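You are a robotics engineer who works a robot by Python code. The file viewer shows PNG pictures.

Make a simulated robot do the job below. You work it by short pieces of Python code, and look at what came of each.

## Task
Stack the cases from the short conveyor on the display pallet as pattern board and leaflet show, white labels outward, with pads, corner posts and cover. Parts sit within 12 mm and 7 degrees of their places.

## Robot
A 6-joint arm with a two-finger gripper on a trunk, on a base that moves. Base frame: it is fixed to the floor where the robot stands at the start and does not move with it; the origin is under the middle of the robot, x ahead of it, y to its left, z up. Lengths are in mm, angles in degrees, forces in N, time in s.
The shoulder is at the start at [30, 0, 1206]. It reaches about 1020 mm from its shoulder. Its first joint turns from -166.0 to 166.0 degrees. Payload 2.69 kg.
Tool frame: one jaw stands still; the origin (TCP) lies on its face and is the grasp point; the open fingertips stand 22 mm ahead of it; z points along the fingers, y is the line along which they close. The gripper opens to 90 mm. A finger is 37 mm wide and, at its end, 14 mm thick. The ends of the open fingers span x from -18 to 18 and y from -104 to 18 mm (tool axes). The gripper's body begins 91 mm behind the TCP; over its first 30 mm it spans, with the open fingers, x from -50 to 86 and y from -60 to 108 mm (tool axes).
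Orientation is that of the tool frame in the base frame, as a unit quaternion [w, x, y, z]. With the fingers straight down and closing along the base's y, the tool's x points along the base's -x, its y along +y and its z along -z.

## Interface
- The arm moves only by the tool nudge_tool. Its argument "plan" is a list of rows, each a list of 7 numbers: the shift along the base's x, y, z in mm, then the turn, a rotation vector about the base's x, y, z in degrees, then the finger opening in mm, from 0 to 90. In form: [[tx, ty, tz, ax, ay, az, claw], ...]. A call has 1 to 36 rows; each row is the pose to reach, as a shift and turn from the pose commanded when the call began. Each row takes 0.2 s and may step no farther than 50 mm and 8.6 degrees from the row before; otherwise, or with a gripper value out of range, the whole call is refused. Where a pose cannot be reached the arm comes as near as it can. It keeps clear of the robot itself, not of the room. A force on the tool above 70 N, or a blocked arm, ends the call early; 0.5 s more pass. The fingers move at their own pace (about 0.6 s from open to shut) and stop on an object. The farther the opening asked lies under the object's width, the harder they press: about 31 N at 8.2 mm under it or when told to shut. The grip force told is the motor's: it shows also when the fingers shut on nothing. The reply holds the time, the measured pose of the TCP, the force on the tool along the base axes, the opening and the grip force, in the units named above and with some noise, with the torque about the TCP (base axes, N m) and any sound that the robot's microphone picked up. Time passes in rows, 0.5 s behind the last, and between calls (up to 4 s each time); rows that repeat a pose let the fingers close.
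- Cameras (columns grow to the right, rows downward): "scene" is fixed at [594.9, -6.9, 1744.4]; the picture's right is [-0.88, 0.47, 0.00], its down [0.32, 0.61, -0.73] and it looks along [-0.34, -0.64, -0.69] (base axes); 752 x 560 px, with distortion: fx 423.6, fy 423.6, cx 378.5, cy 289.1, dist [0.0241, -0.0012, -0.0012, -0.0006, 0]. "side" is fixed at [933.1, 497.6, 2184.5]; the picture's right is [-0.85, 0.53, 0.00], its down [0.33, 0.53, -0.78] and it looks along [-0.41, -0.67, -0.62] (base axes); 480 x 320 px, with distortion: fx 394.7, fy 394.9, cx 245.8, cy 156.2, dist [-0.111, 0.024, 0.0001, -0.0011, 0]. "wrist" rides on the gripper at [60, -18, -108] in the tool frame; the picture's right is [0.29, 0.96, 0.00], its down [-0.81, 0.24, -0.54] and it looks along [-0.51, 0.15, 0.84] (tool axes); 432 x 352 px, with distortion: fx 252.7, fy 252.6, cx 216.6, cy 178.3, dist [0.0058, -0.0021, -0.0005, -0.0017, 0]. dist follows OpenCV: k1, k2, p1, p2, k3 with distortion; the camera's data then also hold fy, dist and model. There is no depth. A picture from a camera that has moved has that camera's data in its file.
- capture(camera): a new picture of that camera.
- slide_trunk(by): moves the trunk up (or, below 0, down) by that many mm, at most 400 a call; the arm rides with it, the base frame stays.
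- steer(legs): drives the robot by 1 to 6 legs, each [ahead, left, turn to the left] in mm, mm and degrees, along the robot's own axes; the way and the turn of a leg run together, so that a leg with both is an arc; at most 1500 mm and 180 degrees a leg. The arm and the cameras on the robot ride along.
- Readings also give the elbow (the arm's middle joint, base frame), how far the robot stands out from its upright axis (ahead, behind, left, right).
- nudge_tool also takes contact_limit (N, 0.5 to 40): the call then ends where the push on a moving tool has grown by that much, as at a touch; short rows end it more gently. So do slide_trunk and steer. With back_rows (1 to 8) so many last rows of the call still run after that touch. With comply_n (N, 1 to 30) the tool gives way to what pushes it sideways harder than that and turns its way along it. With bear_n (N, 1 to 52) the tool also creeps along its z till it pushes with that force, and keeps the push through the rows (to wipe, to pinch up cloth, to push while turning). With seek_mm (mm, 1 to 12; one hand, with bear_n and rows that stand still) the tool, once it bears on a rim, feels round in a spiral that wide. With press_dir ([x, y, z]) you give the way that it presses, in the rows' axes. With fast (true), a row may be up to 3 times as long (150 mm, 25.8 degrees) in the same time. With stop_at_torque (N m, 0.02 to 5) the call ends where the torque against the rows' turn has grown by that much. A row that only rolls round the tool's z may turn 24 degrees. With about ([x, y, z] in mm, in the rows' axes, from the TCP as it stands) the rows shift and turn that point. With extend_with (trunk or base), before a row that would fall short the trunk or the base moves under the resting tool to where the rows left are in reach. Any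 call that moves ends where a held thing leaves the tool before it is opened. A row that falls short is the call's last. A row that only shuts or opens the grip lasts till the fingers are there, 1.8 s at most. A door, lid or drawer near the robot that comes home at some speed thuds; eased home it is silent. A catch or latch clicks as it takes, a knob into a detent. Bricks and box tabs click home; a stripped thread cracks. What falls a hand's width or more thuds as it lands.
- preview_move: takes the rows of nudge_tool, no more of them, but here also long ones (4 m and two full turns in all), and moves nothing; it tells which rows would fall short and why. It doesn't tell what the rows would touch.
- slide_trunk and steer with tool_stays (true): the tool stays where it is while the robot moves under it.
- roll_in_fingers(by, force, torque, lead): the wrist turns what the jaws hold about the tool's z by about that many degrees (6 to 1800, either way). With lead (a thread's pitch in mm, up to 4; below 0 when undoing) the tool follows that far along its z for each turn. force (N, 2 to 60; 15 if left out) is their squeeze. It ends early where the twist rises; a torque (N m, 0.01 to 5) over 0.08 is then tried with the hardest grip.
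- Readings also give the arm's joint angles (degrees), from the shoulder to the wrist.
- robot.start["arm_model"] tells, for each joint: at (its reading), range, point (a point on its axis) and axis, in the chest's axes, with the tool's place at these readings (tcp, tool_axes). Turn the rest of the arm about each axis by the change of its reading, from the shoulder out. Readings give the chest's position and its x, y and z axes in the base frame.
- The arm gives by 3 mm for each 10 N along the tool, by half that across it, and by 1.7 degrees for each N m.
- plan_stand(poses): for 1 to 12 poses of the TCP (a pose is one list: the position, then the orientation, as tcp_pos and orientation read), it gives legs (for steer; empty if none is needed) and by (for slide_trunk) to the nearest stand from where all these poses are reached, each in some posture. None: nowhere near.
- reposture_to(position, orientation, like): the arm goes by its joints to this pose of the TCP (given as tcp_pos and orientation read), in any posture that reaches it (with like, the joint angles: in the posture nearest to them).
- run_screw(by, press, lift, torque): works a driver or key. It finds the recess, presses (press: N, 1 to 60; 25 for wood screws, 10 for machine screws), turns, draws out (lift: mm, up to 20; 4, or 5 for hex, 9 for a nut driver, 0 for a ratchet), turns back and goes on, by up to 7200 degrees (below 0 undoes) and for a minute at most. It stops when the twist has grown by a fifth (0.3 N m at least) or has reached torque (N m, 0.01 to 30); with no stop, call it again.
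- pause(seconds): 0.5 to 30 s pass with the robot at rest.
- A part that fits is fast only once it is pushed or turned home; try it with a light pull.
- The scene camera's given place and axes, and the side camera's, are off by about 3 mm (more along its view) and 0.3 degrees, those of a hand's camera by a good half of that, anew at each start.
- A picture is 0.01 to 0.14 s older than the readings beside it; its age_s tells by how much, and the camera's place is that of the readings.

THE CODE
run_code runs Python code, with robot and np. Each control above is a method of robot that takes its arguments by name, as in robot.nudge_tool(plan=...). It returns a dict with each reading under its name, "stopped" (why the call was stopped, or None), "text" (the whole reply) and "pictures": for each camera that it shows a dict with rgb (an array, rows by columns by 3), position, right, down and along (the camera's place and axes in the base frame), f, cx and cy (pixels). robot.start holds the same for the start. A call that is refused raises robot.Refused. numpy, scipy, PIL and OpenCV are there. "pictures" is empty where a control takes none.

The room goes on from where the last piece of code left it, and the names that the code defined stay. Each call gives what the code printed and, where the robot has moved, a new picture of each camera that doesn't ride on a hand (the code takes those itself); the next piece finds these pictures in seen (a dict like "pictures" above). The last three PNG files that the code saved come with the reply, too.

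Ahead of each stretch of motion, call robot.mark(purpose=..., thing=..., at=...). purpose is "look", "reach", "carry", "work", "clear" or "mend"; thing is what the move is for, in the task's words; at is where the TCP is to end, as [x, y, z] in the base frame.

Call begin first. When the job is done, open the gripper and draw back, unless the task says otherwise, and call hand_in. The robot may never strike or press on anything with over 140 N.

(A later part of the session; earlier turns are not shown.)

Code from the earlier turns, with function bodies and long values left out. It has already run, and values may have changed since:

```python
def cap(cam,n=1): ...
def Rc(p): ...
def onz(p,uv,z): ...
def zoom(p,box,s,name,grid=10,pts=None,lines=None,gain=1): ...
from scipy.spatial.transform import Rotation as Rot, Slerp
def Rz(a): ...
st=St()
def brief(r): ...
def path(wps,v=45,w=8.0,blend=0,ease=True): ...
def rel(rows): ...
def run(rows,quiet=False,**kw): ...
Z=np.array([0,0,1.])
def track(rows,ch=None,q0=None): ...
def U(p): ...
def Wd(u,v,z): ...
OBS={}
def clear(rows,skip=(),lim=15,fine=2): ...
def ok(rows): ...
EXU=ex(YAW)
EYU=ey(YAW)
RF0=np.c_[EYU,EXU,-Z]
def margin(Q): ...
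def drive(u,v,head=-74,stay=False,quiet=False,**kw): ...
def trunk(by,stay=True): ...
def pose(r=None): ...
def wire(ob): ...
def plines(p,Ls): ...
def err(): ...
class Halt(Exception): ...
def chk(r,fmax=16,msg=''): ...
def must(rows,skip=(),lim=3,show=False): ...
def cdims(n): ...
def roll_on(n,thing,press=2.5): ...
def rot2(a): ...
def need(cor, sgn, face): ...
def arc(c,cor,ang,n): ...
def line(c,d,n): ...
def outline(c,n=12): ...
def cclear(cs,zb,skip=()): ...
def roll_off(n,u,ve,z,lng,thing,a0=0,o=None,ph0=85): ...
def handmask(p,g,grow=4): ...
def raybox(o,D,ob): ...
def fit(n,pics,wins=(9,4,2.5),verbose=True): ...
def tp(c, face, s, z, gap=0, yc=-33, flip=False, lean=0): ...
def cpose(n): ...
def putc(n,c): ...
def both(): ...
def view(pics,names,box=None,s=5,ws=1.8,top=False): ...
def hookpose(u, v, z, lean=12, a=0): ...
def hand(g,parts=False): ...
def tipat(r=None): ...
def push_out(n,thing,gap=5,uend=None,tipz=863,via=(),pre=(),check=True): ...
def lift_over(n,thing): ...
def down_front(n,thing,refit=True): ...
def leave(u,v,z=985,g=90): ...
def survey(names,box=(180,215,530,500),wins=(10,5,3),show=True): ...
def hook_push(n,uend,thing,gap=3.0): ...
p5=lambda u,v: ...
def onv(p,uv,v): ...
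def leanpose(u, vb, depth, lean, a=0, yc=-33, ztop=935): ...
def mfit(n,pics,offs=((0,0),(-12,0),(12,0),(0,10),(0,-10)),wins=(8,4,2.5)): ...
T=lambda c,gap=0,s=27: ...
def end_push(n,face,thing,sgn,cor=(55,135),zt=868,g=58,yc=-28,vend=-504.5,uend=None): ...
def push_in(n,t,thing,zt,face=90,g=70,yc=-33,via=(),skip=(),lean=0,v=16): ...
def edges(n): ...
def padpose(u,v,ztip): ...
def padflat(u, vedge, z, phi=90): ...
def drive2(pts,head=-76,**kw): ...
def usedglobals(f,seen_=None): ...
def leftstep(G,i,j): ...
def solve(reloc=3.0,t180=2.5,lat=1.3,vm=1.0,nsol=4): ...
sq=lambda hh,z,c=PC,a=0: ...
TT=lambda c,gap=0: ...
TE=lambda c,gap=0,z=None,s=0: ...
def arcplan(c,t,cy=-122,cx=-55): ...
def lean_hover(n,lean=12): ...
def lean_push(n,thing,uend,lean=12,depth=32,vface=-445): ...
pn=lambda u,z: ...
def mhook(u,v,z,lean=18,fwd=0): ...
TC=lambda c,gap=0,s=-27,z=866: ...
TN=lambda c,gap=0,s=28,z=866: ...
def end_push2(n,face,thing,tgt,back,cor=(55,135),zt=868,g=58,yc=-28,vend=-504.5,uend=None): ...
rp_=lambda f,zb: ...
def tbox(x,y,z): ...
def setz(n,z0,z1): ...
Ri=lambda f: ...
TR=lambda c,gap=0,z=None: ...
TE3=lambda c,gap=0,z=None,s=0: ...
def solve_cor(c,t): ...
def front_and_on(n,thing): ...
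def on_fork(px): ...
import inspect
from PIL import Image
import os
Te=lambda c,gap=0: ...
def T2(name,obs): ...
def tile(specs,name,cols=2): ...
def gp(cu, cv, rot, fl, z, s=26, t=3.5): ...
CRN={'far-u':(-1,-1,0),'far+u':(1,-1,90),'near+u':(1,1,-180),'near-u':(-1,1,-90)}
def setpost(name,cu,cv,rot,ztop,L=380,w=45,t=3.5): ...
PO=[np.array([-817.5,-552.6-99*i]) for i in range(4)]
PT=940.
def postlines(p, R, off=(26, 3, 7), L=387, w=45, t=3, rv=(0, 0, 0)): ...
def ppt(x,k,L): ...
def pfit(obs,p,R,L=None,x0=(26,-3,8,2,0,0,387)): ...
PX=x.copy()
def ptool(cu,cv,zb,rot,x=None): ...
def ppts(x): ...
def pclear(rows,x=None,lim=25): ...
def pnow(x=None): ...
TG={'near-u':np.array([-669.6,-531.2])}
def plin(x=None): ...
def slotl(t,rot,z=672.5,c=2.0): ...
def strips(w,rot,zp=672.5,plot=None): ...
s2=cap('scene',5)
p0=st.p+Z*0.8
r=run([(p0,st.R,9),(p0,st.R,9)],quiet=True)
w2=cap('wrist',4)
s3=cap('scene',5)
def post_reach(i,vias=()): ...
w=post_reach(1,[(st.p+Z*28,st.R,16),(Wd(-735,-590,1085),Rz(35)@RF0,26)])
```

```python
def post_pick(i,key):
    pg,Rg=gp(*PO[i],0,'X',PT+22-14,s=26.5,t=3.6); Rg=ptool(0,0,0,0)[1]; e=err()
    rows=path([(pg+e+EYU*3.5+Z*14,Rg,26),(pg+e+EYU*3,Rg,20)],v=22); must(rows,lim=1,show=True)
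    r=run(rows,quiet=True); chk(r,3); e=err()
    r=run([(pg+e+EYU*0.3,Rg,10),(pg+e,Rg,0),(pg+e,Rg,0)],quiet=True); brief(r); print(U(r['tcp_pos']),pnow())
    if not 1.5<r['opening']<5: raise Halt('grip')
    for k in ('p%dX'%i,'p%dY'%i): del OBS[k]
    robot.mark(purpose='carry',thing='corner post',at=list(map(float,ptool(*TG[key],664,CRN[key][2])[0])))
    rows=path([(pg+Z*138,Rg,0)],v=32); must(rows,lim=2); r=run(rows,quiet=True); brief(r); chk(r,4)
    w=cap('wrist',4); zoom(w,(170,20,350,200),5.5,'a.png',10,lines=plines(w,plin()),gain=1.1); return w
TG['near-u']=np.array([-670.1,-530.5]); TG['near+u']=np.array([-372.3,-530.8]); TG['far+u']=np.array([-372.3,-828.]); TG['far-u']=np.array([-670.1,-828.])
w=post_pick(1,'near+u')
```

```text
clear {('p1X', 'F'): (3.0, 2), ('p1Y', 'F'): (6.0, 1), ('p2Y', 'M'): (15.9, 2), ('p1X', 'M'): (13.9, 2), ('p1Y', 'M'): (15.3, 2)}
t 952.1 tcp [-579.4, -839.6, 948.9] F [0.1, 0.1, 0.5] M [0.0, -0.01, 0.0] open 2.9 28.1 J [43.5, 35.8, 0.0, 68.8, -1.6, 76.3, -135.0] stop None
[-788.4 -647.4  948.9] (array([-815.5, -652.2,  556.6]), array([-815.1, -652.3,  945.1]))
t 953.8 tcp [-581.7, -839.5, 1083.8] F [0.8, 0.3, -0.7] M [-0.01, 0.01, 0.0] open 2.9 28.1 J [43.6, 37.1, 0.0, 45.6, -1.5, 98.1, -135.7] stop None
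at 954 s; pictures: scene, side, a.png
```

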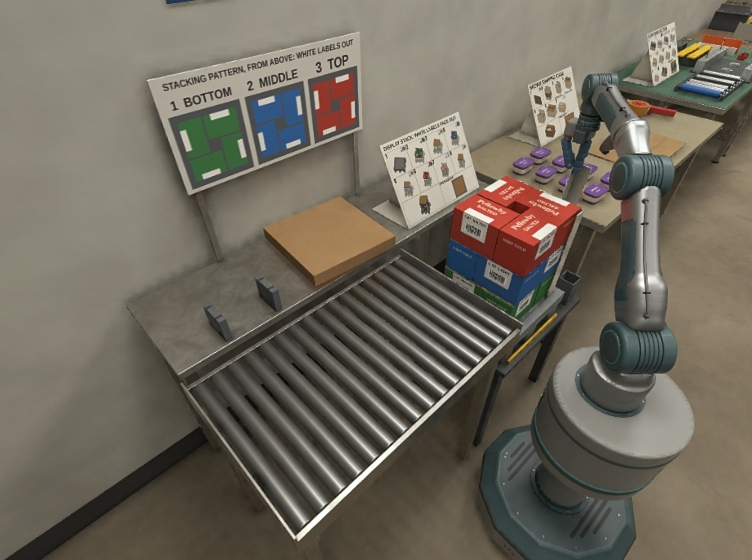

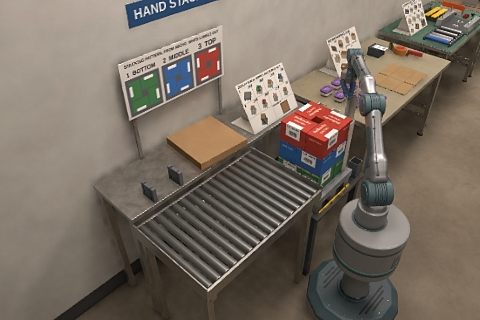

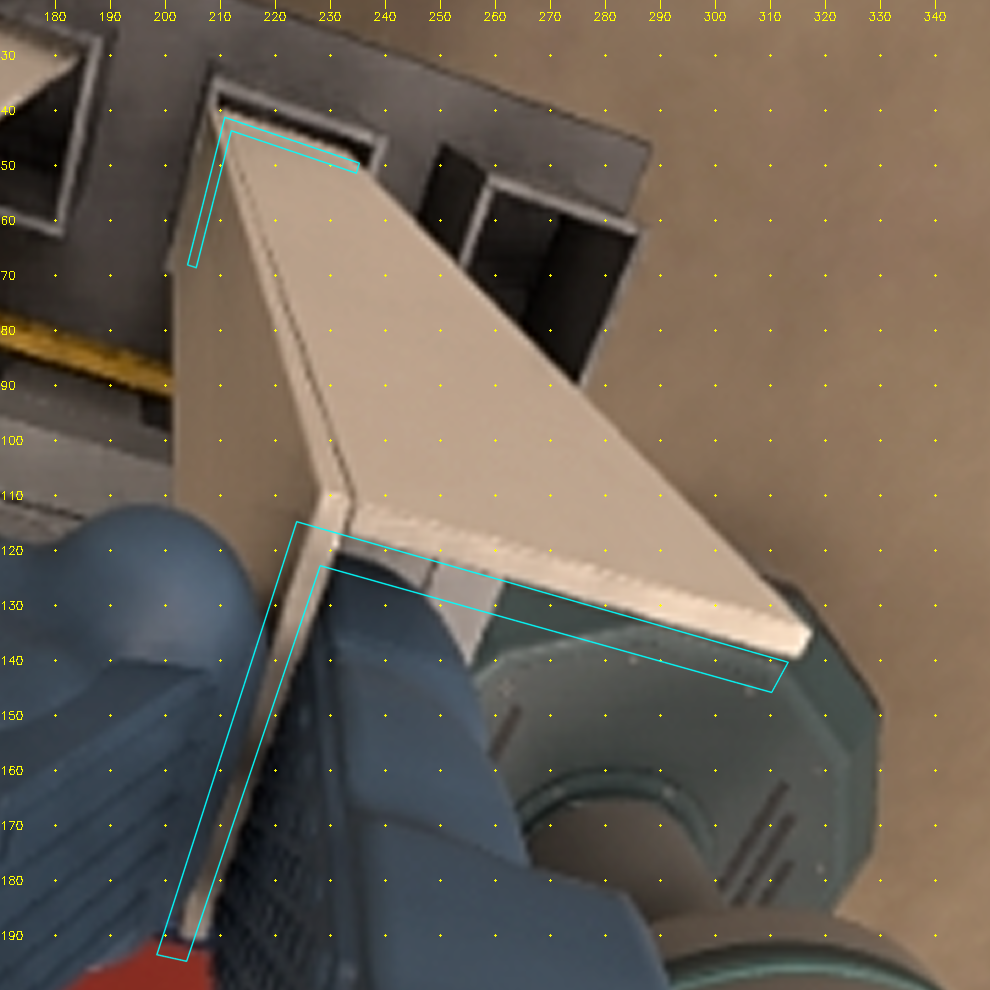

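```python
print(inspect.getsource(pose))
Ts=[];Ps=[]
for k in range(8):
    rr=robot.capture(camera='wrist'); pic=rr['pictures']['wrist']; q=rr['orientation']; Rt=Rot.from_quat([q[1],q[2],q[3],q[0]]).as_matrix()
    Ts.append((Rt.T@(pic['position']-np.array(rr['tcp_pos'])),Rc(pic)@Rt)); Ps.append(np.r_[U(rr['tcp_pos']),U(pic['position']),U(Rt[:,2]*392),U(np.array(pic['along'])*392)])
print(np.array([t[0] for t in Ts]).round(1)); print(np.array(Ps).round(1))
CT=np.mean([t[0] for t in Ts],0); CR=Rot.from_matrix([t[1] for t in Ts]).mean().as_matrix(); print(CT,CR.round(3))
```

```text
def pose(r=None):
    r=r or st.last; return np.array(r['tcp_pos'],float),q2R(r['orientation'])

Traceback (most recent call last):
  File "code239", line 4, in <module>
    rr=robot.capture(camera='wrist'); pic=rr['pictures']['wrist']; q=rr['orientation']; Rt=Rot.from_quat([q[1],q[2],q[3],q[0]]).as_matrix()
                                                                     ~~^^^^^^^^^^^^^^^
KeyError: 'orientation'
at 954 s; pictures: none, as the robot has not moved
```

```python
p0_,R0_=pose(robot.start); pic=robot.start['pictures']['wrist']
CT=R0_.T@(pic['position']-p0_); CR=Rc(pic)@R0_; print(CT,CR.round(4).tolist())
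p_,R_=pose()
for k in range(6):
    pic=robot.capture(camera='wrist')['pictures']['wrist']; Rt=np.linalg.inv(CR)@Rc(pic); Rt=Rt.T; pt=pic['position']-Rt@CT
    print(U(pt),U(Rt[:,2]*392),'|',U(p_),U(R_[:,2]*392))
```

```text
[  60.2  -18.2 -105.7] [[0.2883, 0.9575, -0.0001], [-0.8084, 0.2434, -0.536], [-0.5132, 0.1545, 0.8442]]
[-791.  -647.2 1084.6] [  -1.8   12.4 -391.8] | [-790.6 -646.6 1083.8] [  -1.5   12.1 -391.8]
[-791.  -647.2 1084.6] [  -1.8   12.4 -391.8] | [-790.6 -646.6 1083.8] [  -1.5   12.1 -391.8]
[-791.  -647.2 1084.6] [  -1.8   12.4 -391.8] | [-790.6 -646.6 1083.8] [  -1.5   12.1 -391.8]
[-791.  -647.2 1084.6] [  -1.8   12.4 -391.8] | [-790.6 -646.6 1083.8] [  -1.5   12.1 -391.8]
[-791.  -647.2 1084.6] [  -1.8   12.4 -391.8] | [-790.6 -646.6 1083.8] [  -1.5   12.1 -391.8]
[-791.  -647.2 1084.6] [  -1.8   12.4 -391.8] | [-790.6 -646.6 1083.8] [  -1.5   12.1 -391.8]
at 954 s; pictures: none, as the robot has not moved
```

```python
CT=np.array([60.,-18.,-107.5])
def tpose(pic):
    Rt=(np.linalg.inv(CR)@Rc(pic)).T; return pic['position']-Rt@CT,Rt
def pnow(x=None,pic=None):
    x=PX if x is None else x; p,R=pose() if pic is None else tpose(pic); return U(p+R@ppt(x,'bc',x[6])),U(p+R@ppt(x,'tc',x[6]))
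def plin(pic,x=None):
    x=PX if x is None else x; p,R=tpose(pic); Q=Rot.from_rotvec(np.radians(x[3:6])).as_matrix()
    prof=np.array([(0,0),(-45,0),(-45,3),(-3,3),(-3,45),(0,45),(0,0)],float)
    f=lambda z:p+(np.c_[prof,np.full(7,z)]@Q.T+x[:3])@R.T
    return [f(0),f(x[6])]
tile([(w,(195,30,250,80),12,1.5),(w,(195,100,330,200),6,1.1)],'a.png')
obs=[(w,'tc',(228.8,109.3),1),(w,'tY',(317.7,134.5),1),(w,'tYi',(314.8,139.8),1),(w,'tX',(202.8,190.3),1),(w,'tXi',(207.5,191),1),(w,'bc',(208.3,39.8),2),(w,'bY',(233.5,48.3),2)]
x=pfit(obs,*tpose(w),L=388.5); x[6]=388.5; PX=x.copy(); print(pnow(pic=w))
t=TG['near+u']
rows=path([ptool(-765,-600,696,-25),ptool(-735,-490,696,-75),ptool(-660,-462,696,-115),ptool(-420,-470,696,-180),ptool(t[0]+16,t[1]+22,694,-180),ptool(t[0]+0.5,t[1]+0.5,681,-180)],v=38,w=8,blend=0.9)
print(ok(rows),clear(rows,lim=20)); print(pclear(rows),margin(track(rows)),len(rows))
```

```text
post in hand [ 28.8  -3.1   3.2   2.7  -0.6  -0.3 387. ] res [-0.4  0.   0.2 -0.   0.1  0.3 -0.3 -0.4  0.4  0.   0.6  0.3 -0.7 -0.3]
(array([-817.8, -656.5,  691.2]), array([-820.1, -650.4, 1079.6]))
would fall short: row 25, 26, 27 (row 25: joint 6 at its end (1 is at the shoulder); short by 9.0 mm and 111.0 degrees; another posture of the arm reaches the last pose; with extend_with the robot looks for a place from which the rows are in reach) {('13', 'F'): (16.7, 26), ('13', 'M'): (19.3, 26)}
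{'pallet': (9.0, 26), '23': (-0.3, 24), '13': (0.0, 24), '11': (3.8, 24), 'pad1': (8.7, 24), 'pad2': (11.4, 24)} (17, 5, 76, 0) 27
at 954 s; pictures: scene, side, a.png
```

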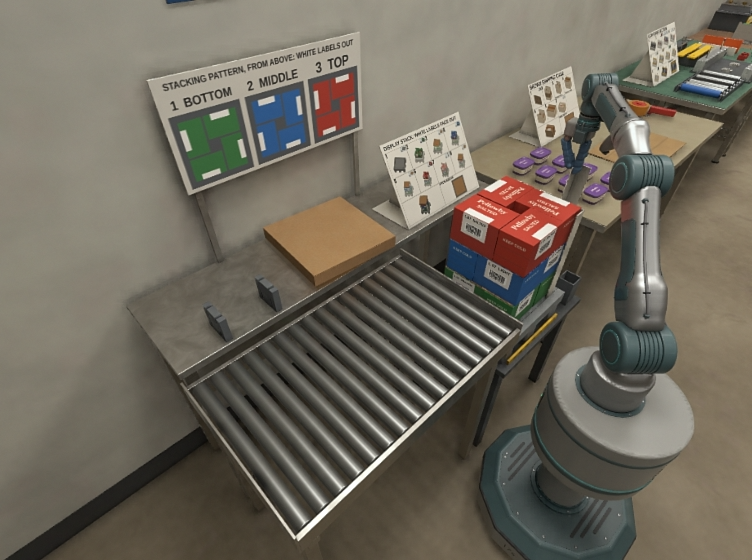

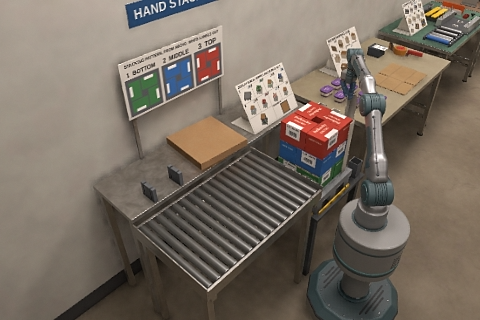

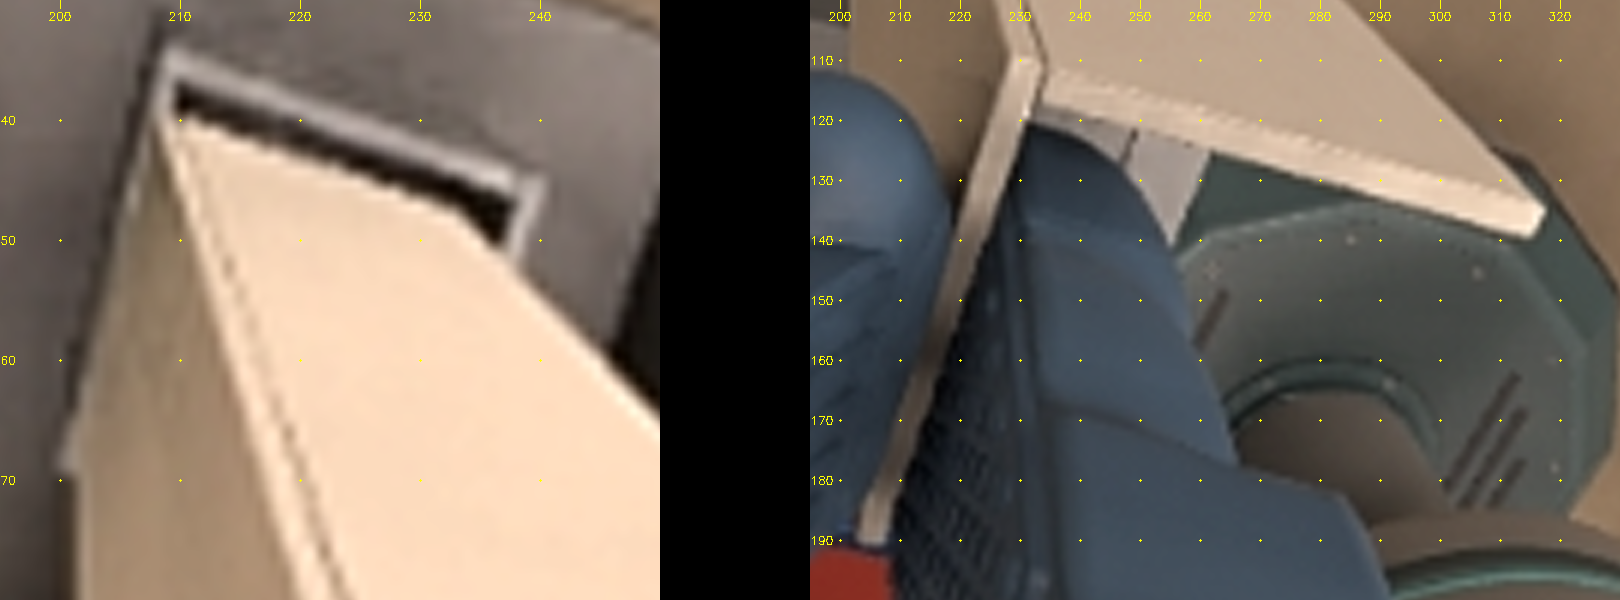

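```python
_rel0=rel
def rel(rows):
    out=[list(x) for x in _rel0(rows)]; prev=np.zeros(3)
    for x in out:
        v=np.array(x[3:6]); a=np.linalg.norm(v)
        if a>90:
            v2=v*(a-360)/a
            if np.linalg.norm(v2-prev)<np.linalg.norm(v-prev): v=v2
        x[3:6]=[float(k) for k in v]; prev=v
    return out
rows=path([ptool(-765,-600,696,-25),ptool(-735,-490,696,-75),ptool(-660,-464,696,-115),ptool(-400,-466,696,-178),ptool(t[0]+16,-474,695,-180),ptool(t[0]+10,t[1]+16,692,-180),ptool(t[0]+0.5,t[1]+0.5,681,-180)],v=38,w=8,blend=0.7)
print(ok(rows),clear(rows,lim=20)); print(pclear(rows),margin(track(rows)),len(rows))
```

```text
every row is in reach {('13', 'F'): (16.7, 26), ('13', 'M'): (19.3, 26)}
{'pallet': (9.0, 26), 'q0X': (24.9, 15), 'q0Y': (24.9, 15), '23': (5.5, 26), '13': (5.8, 26), '11': (7.9, 26), 'pad1': (10.1, 26), 'pad2': (12.9, 26)} (17, 5, 76, 0) 27
at 954 s; pictures: scene, side
```

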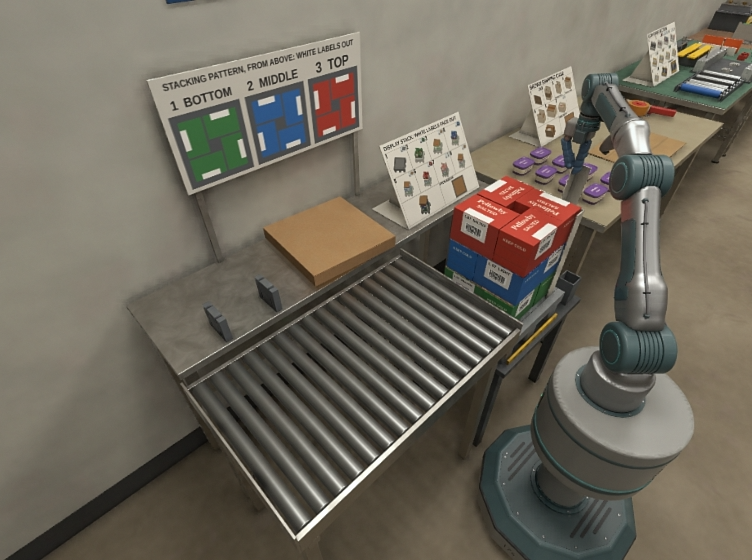

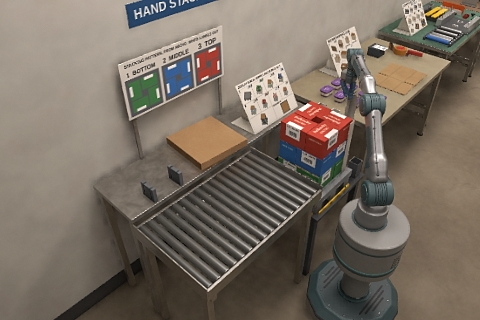

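```python
def post_look(key):
    rot=CRN[key][2]; w=cap('wrist',5); print(pnow(pic=w))
    zoom(w,(190,25,255,85),12,'t1.png',5,gain=1.5); zoom(w,(190,25,255,85),12,'t2.png',5,gain=1.5,lines=plines(w,plin(w)+[slotl(TG[key],rot)]))
    Image.fromarray(np.hstack([np.array(Image.open('t1.png')),np.array(Image.open('t2.png'))])).save('a.png'); os.remove('t1.png'); os.remove('t2.png')
    zoom(w,(0,0,432,352),2.2,'b.png',40,gain=1.1); o,d,profs=strips(w,rot)
    for pr in profs: print(pr[24:78:2].round(0))
    print(d[24:78:2]); return w
src=inspect.getsource(strips).replace('pnow()','pnow(pic=w)'); exec(src)
r=run(rows,quiet=True); brief(r); chk(r,4)
w=post_look('near+u')
```

```text
t 959.7 tcp [-238.3, -622.9, 1073.1] F [0.3, 0.2, 0.4] M [-0.01, -0.02, -0.01] open 2.9 28.0 J [11.6, -12.2, 0.0, 113.2, 1.5, 76.6, 76.5] stop None
(array([-371. , -530. ,  681.2]), array([-372.3, -530.3, 1069.7]))
  inward [ 0. -1.] rim edge -2.2  darkest 1.0  post edge 3.0 (parallax 0.3) levels [111.  20. 119.]
  inward [-1. -0.] rim edge -4.5  darkest -2.5  post edge -1.0 (parallax 0.5) levels [103.  32.  91.]
[113. 112. 110. 109. 109. 109. 110. 112. 111. 106.  96.  82.  66.  51.  39.  31.  25.  21.  20.  23.  32.  46.  65.  84. 100. 112. 117.]
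[102. 102. 103. 104. 102.  96.  85.  71.  56.  43.  35.  32.  36.  46.  60.  74.  84.  89.  91.  91.  91.  92.  92.  93.  94.  95.  96.]
[-8.  -7.5 -7.  -6.5 -6.  -5.5 -5.  -4.5 -4.  -3.5 -3.  -2.5 -2.  -1.5 -1.  -0.5  0.   0.5  1.   1.5  2.   2.5  3.   3.5  4.   4.5  5. ]
at 960 s; pictures: scene, side, a.png, b.png
```

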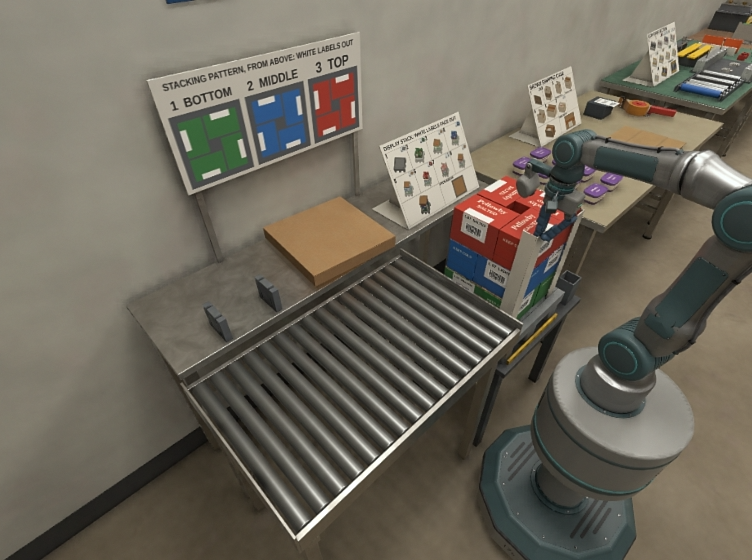

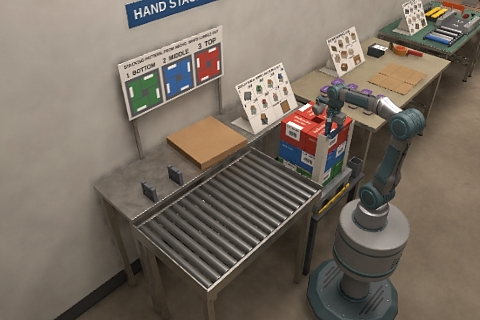

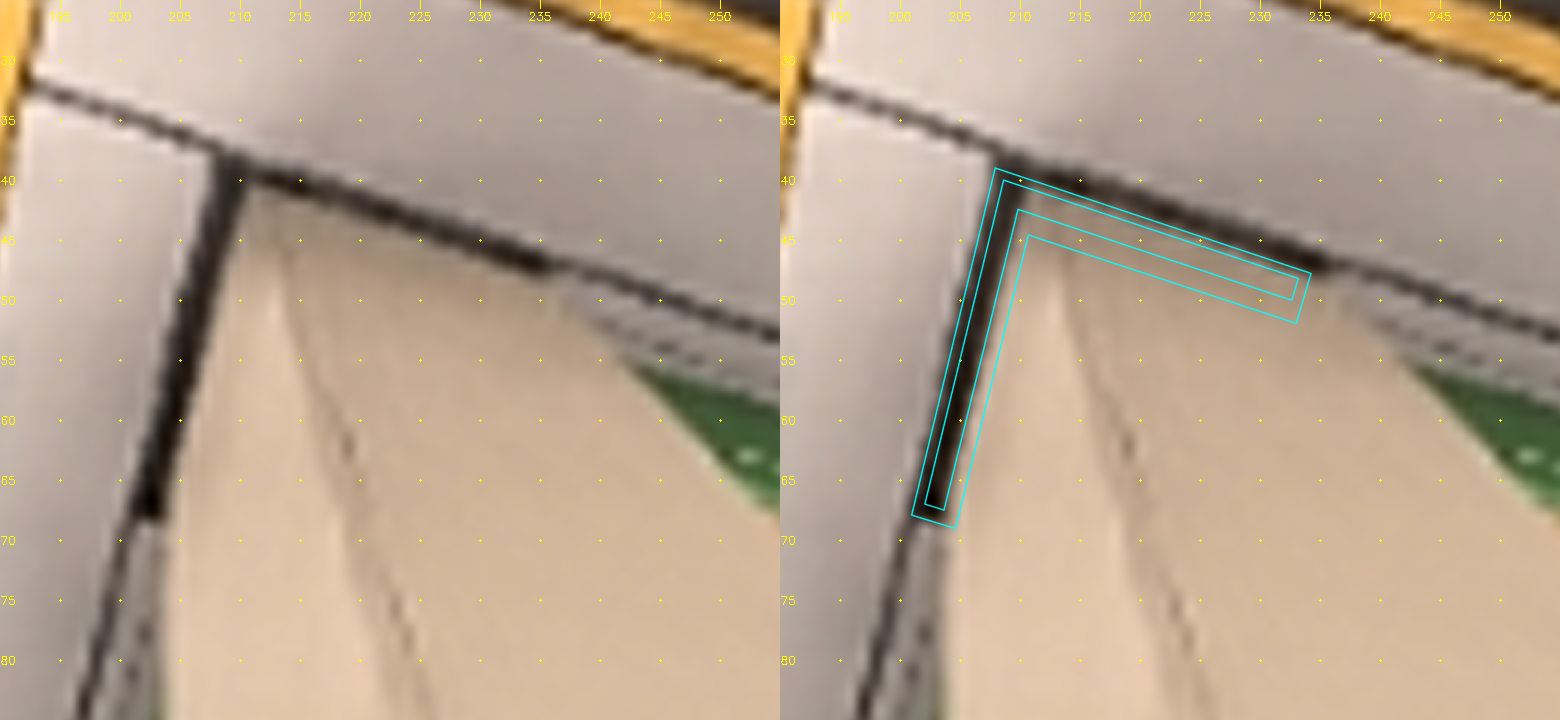

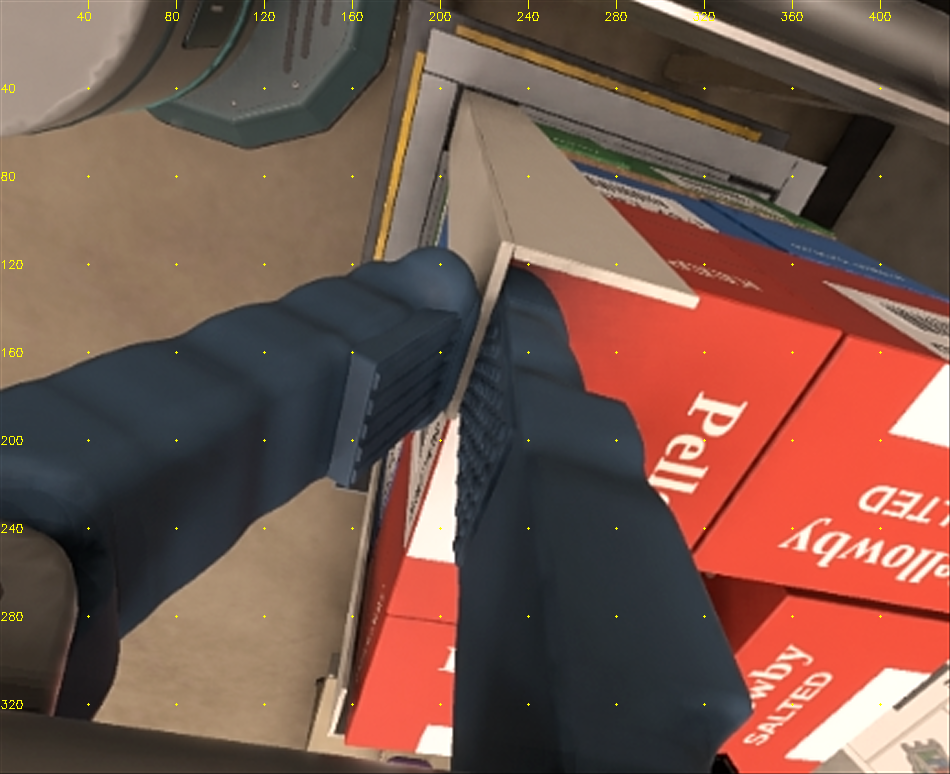

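```python
def post_down(du,dv):
    p0=st.p.copy(); d=EXU*du+EYU*dv
    rows=[(p0+d*min(1,k/2+.6)-Z*dz_,st.R,0) for k,dz_ in enumerate((1,3,6,9,12,15,18,21,23))]
    r=run(rows,quiet=True,contact_limit=2.5); brief(r); w=cap('wrist',4); b,_=pnow(pic=w); print(b,U(r['tcp_pos']))
    tile([(w,(190,25,255,85),10,1.5),(w,(150,20,350,200),3.4,1.1)],'a.png'); return b
b=post_down(1.0,2.7)
```

```text
t 961.8 tcp [-237.2, -619.4, 1056.0] F [0.2, 0.1, -0.3] M [-0.07, 0.1, 0.01] open 2.9 27.9 J [11.3, -12.4, 0.0, 115.9, 1.3, 74.2, 76.7] stop stopped in row 8: the force on the tool changed by as much as was asked; the commanded pose now lies on the row's line, as far along as the tool got
[-369.8 -526.1  662.9] [-398.7 -530.  1056. ]
at 962 s; pictures: scene, side, a.png
```

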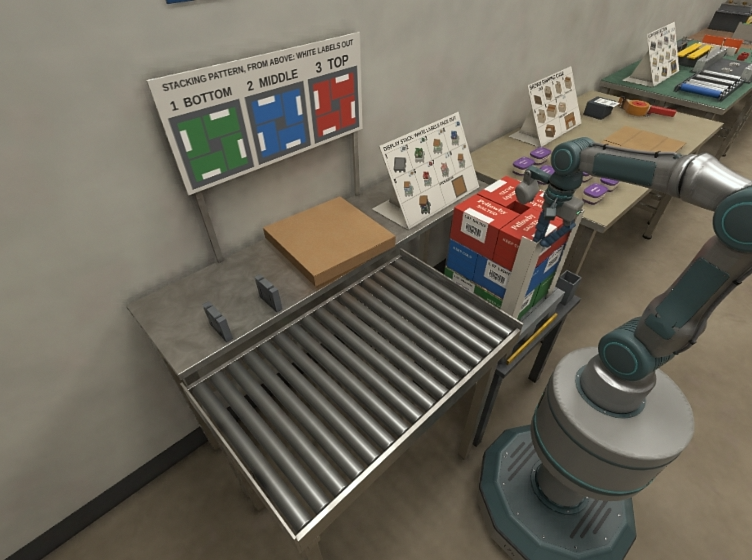

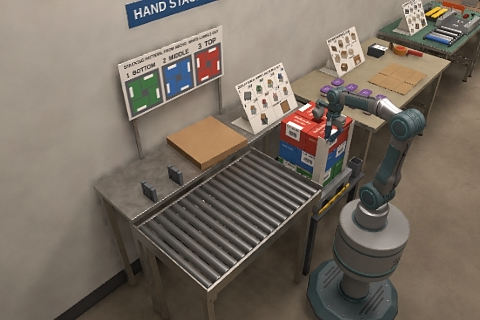

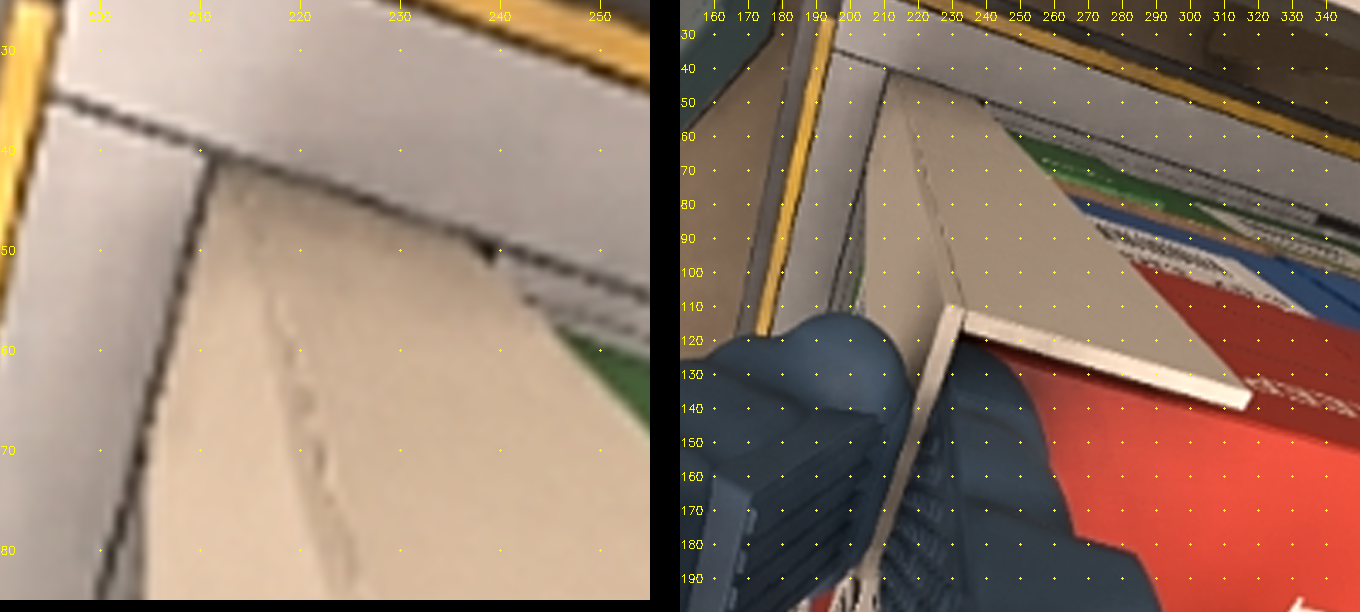

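```python
def post_free(key,name):
    robot.mark(purpose='clear',thing='corner post',at=list(map(float,st.p+Z*40)))
    p0=st.p+Z*0.8
    r=run([(p0,st.R,9),(p0,st.R,9)],quiet=True); brief(r)
    cap('wrist',3); w=cap('wrist',3); zoom(w,(170,20,350,200),5,'a.png',10,gain=1.1)
    setpost(name,*TG[key],CRN[key][2],1022,L=350,t=3); return w
w=post_free('near+u','q1')
```

```text
t 963.2 tcp [-237.7, -619.5, 1056.0] F [0.8, -0.3, 0.5] M [-0.01, 0.02, 0.01] open 8.0 0.1 J [11.4, -12.3, 0.0, 115.9, 1.4, 74.2, 76.6] stop None
at 963 s; pictures: scene, side, a.png
```

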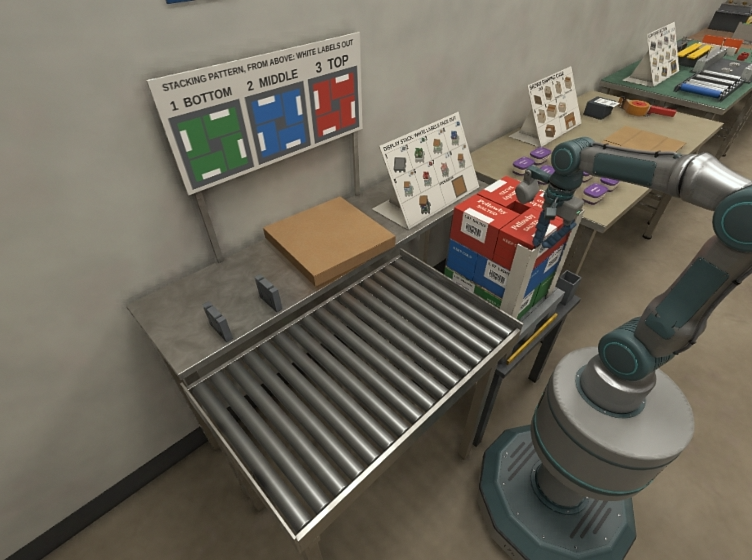

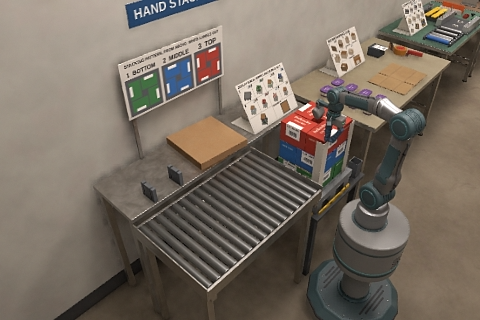

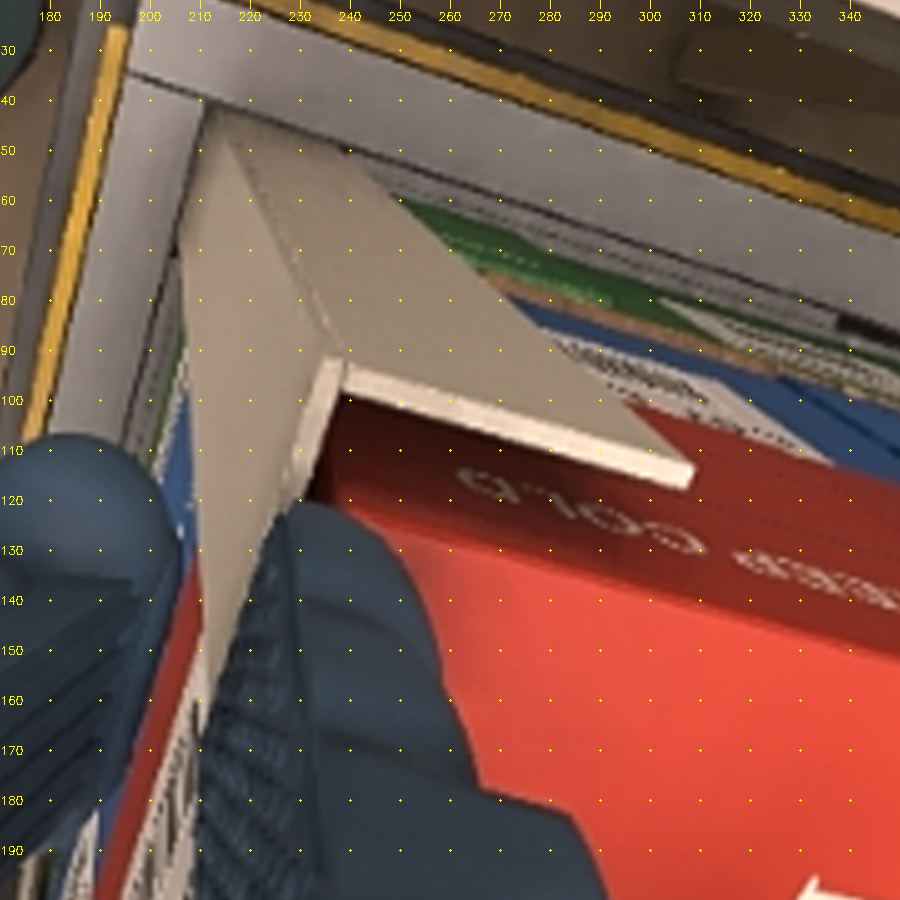

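```python
r=trunk(85,stay=False)
PO[2]=np.array([-817.3,-749.5]); PO[3]=np.array([-817.3,-848.])
for i in (2,3): setpost('p%d'%i,*PO[i],0,PT,L=387,t=3)
robot.mark(purpose='reach',thing='corner post',at=list(map(float,gp(*PO[3],0,'X',PT+8)[0])))
r=drive(-605,-170,-76)
w=post_reach(3,[(Wd(-745,-680,1115),Rz(0)@RF0,26)])
```

```text
t 964.8 tcp [-237.6, -619.6, 1141.6] F [-0.2, 0.5, 0.3] M [-0.02, 0.02, 0.01] open 8.0 0.1 J [11.5, -12.4, 0.0, 115.9, 1.4, 74.3, 76.5] stop None
  chest [-266.0, -256.3, 1023.2] [-93.0, 447.0]
t 966.8 tcp [-514.8, -697.3, 1142.1] F [0.5, 0.1, 0.1] M [0.0, 0.05, -0.02] open 8.0 0.2 J [11.3, -12.3, 0.0, 115.8, 1.4, 74.3, 76.6] stop None
  base [-613.8 -171.3] -76.4 tcp [-687.1 -528.4 1142.1]
  clear {('p3X', 'F'): (12.1, 24), ('p3Y', 'F'): (12.1, 24)}
(32, 3, 70, 0)
at 972 s; pictures: scene, side, a.png
```

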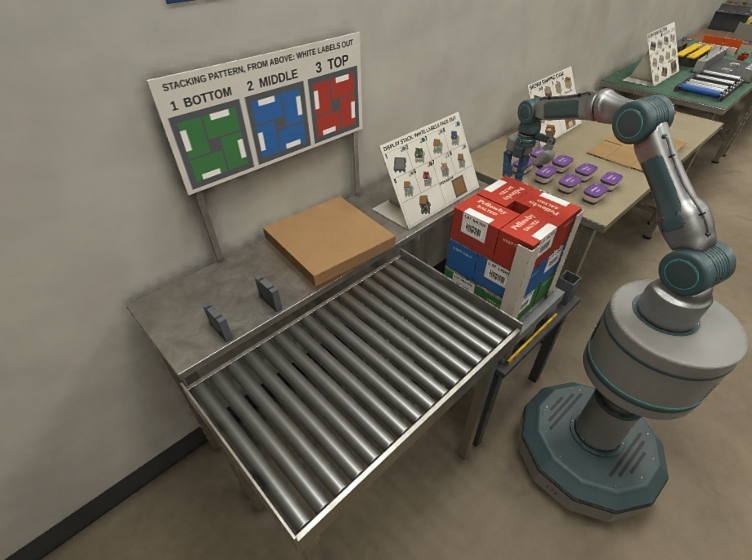

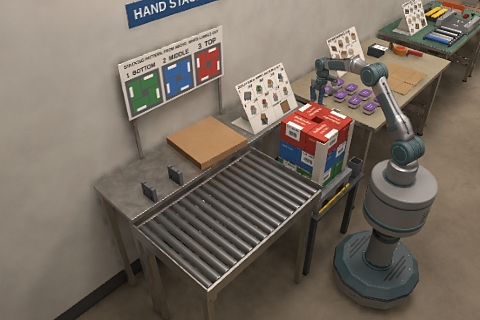

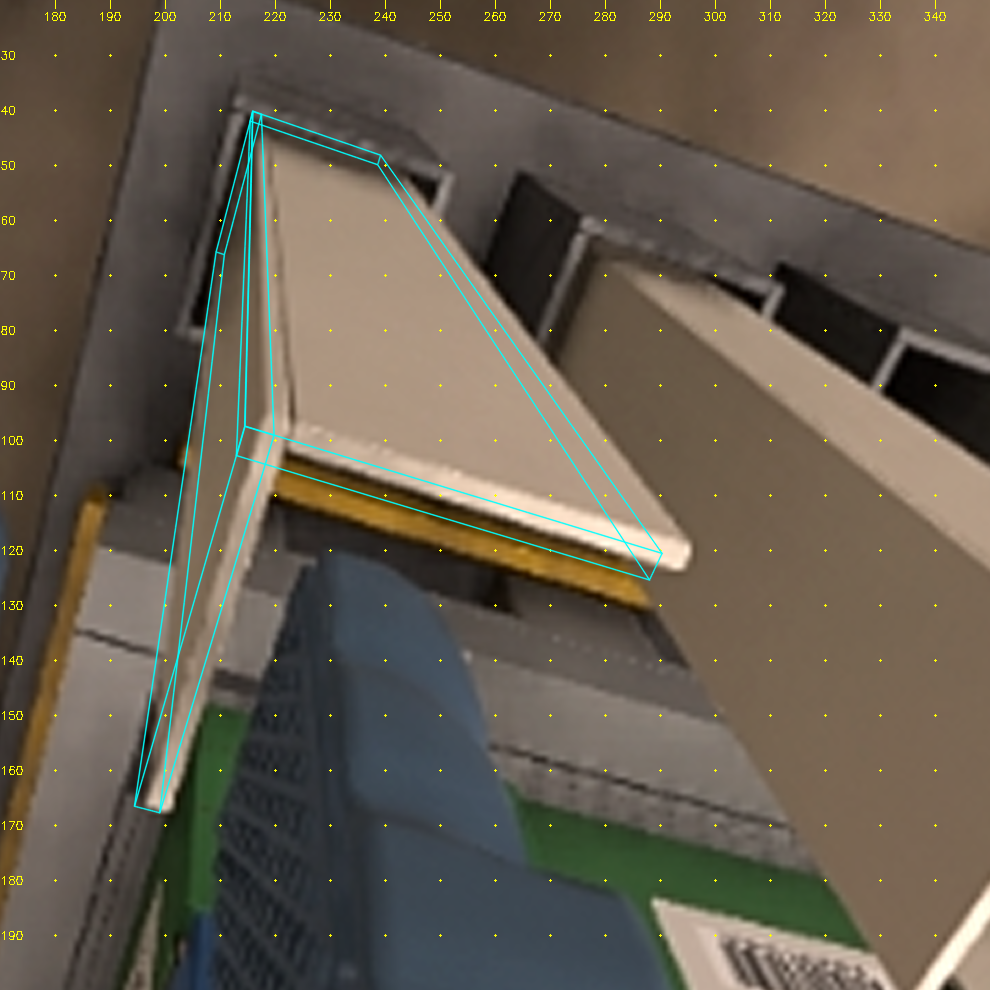

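```python
PO[3]=np.array([-818.6,-846.6]); setpost('p3',*PO[3],0,PT,L=387,t=3); PO[2]=np.array([-818.2,-748.5]); setpost('p2',*PO[2],0,PT,L=387,t=3)
PX=np.array([27.5,-3.3,3.3,2.2,-0.3,0,388.5])
def post_pick(i,key):
    pg,Rg=gp(*PO[i],0,'X',PT+22-14,s=26.5,t=3.3); Rg=ptool(0,0,0,0)[1]; e=err()*.6
    rows=path([(pg+e+EYU*3.5+Z*14,Rg,26),(pg+e+EYU*3,Rg,20)],v=22); must(rows,lim=1,show=True)
    r=run(rows,quiet=True); chk(r,3); e=(e/.6+err())/2*.8
    r=run([(pg+e+EYU*0.3,Rg,10),(pg+e,Rg,0),(pg+e,Rg,0)],quiet=True); brief(r); print(U(r['tcp_pos']),pnow())
    if not 1.5<r['opening']<5: raise Halt('grip')
    for k in ('p%dX'%i,'p%dY'%i): del OBS[k]
    robot.mark(purpose='carry',thing='corner post',at=list(map(float,ptool(*TG[key],664,CRN[key][2])[0])))
    rows=path([(pg+Z*138,Rg,0)],v=32); must(rows,lim=2); r=run(rows,quiet=True); brief(r); chk(r,4)
    w=cap('wrist',4); zoom(w,(170,20,350,200),5.5,'a.png',10,lines=plines(w,plin(w)),gain=1.1); return w
TG['near+u']=np.array([-371.0,-530.5]); TG['far+u']=np.array([-371.3,-828.5]); TG['far-u']=np.array([-670.1,-828.5])
w=post_pick(3,'far+u')
```

```text
clear {('p3X', 'F'): (3.1, 2), ('p3Y', 'F'): (5.8, 2), ('p3X', 'M'): (13.8, 2), ('p3Y', 'M'): (15.0, 2)}
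t 974.1 tcp [-528.2, -1029.8, 946.3] F [0.1, 0.0, 0.7] M [0.04, 0.02, -0.01] open 2.9 28.3 J [12.9, 43.8, 0.0, 67.9, -0.8, 70.2, -104.9] stop None
[-791.6 -844.3  946.3] (array([-818.1, -847.3,  554.4]), array([-819.1, -847.5,  942.9]))
t 975.8 tcp [-528.2, -1029.8, 1083.6] F [0.0, -0.5, -0.6] M [-0.01, -0.02, 0.03] open 2.9 28.1 J [13.0, 41.0, 0.0, 51.7, -0.8, 89.2, -105.2] stop None
at 976 s; pictures: scene, side, a.png
```

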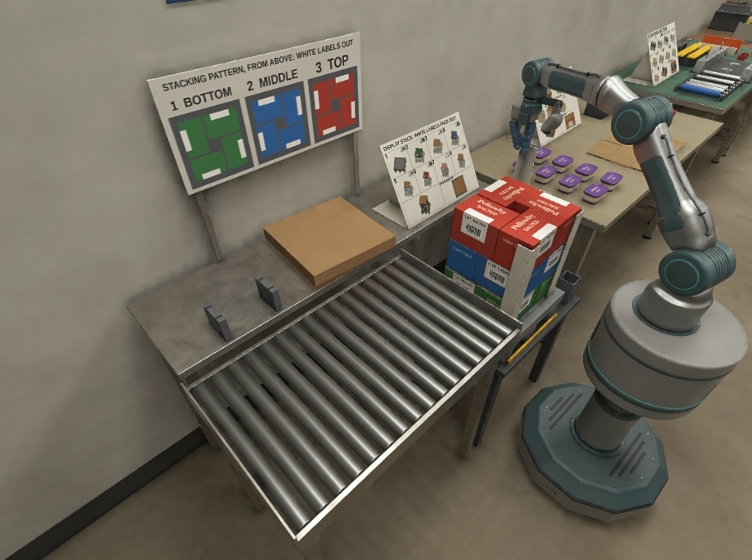

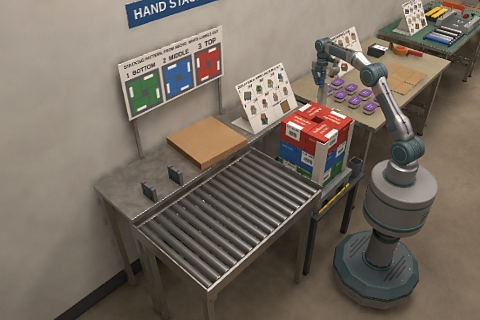

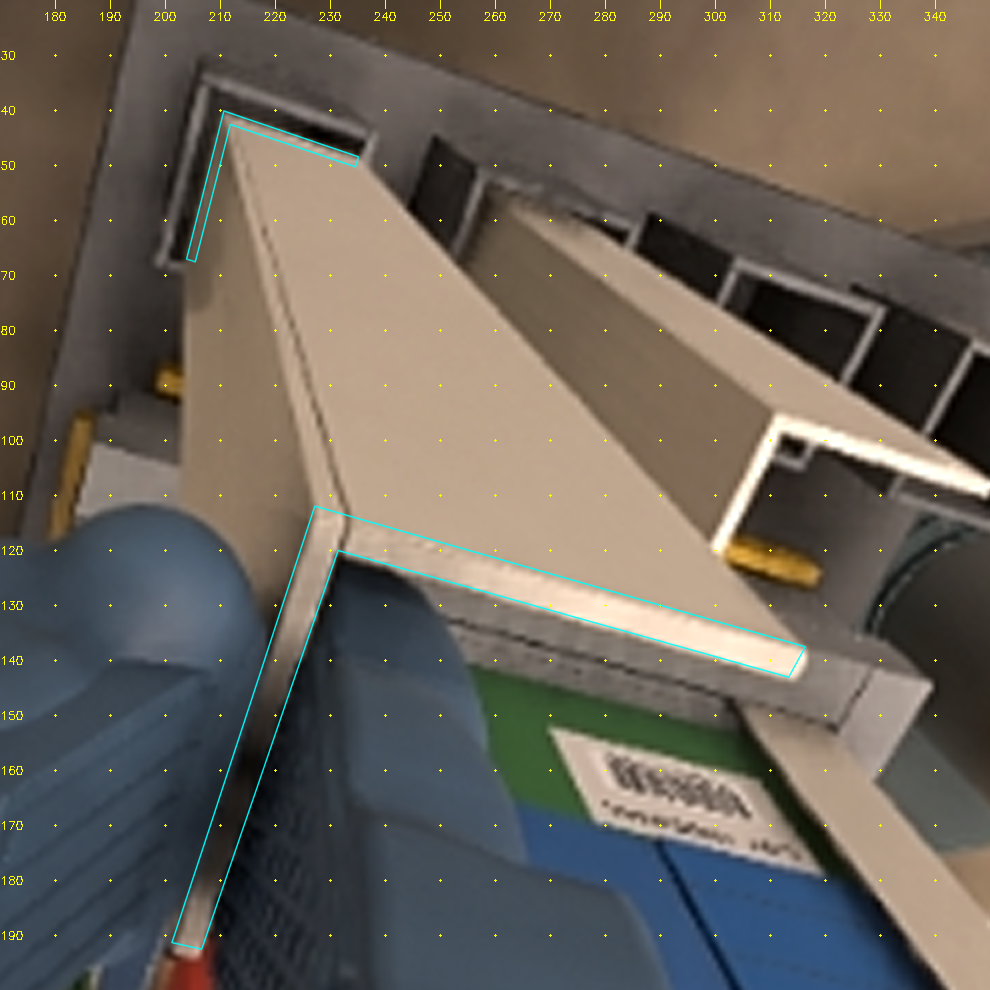

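```python
t=TG['far+u']
rows=path([ptool(-740,-890,696,15),ptool(-420,-893,696,88),ptool(t[0]+14,-884,695,90),ptool(t[0]+10,t[1]-16,692,90),ptool(t[0]+1,t[1]-1.5,681,90)],v=38,w=8,blend=0.7)
must(rows,lim=3,show=True); pc=pclear(rows); print(pc,margin(track(rows)),len(rows))
assert min(v[0] for v in pc.values())>3.5
r=run(rows,quiet=True); brief(r); chk(r,4)
w=post_look('far+u')
```

```text
clear {('02', 'F'): (17.1, 16)}
{'pallet': (9.0, 16), '03': (8.9, 16), 'pad1': (11.3, 16), '20': (11.2, 16), 'pad2': (10.8, 16), '02': (10.6, 16)} (12, 6, 82, 0) 17
t 980.2 tcp [-136.7, -872.4, 1075.1] F [-0.2, 0.0, 0.0] M [0.01, -0.01, 0.0] open 2.9 27.5 J [-25.0, 36.0, 0.0, 62.2, -2.1, 82.2, -156.8] stop None
(array([-369.4, -829.2,  681.7]), array([-369.4, -829.4, 1070.2]))
  inward [-1.  0.] rim edge -2.2  darkest 1.5  post edge 3.8 (parallax 0.3) levels [100.  33.  87.]
  inward [0. 1.] rim edge -6.5  darkest -0.8  post edge 1.0 (parallax 0.6) levels [84. 26. 51.]
[ 99.  98.  98.  97.  97.  98.  99. 101. 101.  97.  90.  79.  66.  53.  44.  38.  35.  34.  33.  33.  34.  37.  44.  53.  64.  74.  81.]
[84. 79. 70. 58. 47. 38. 33. 31. 31. 32. 32. 32. 30. 28. 26. 26. 28. 33. 39. 45. 49. 50. 51. 51. 52. 54. 55.]
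[-8.  -7.5 -7.  -6.5 -6.  -5.5 -5.  -4.5 -4.  -3.5 -3.  -2.5 -2.  -1.5 -1.  -0.5  0.   0.5  1.   1.5  2.   2.5  3.   3.5  4.   4.5  5. ]
at 980 s; pictures: scene, side, a.png, b.png
```

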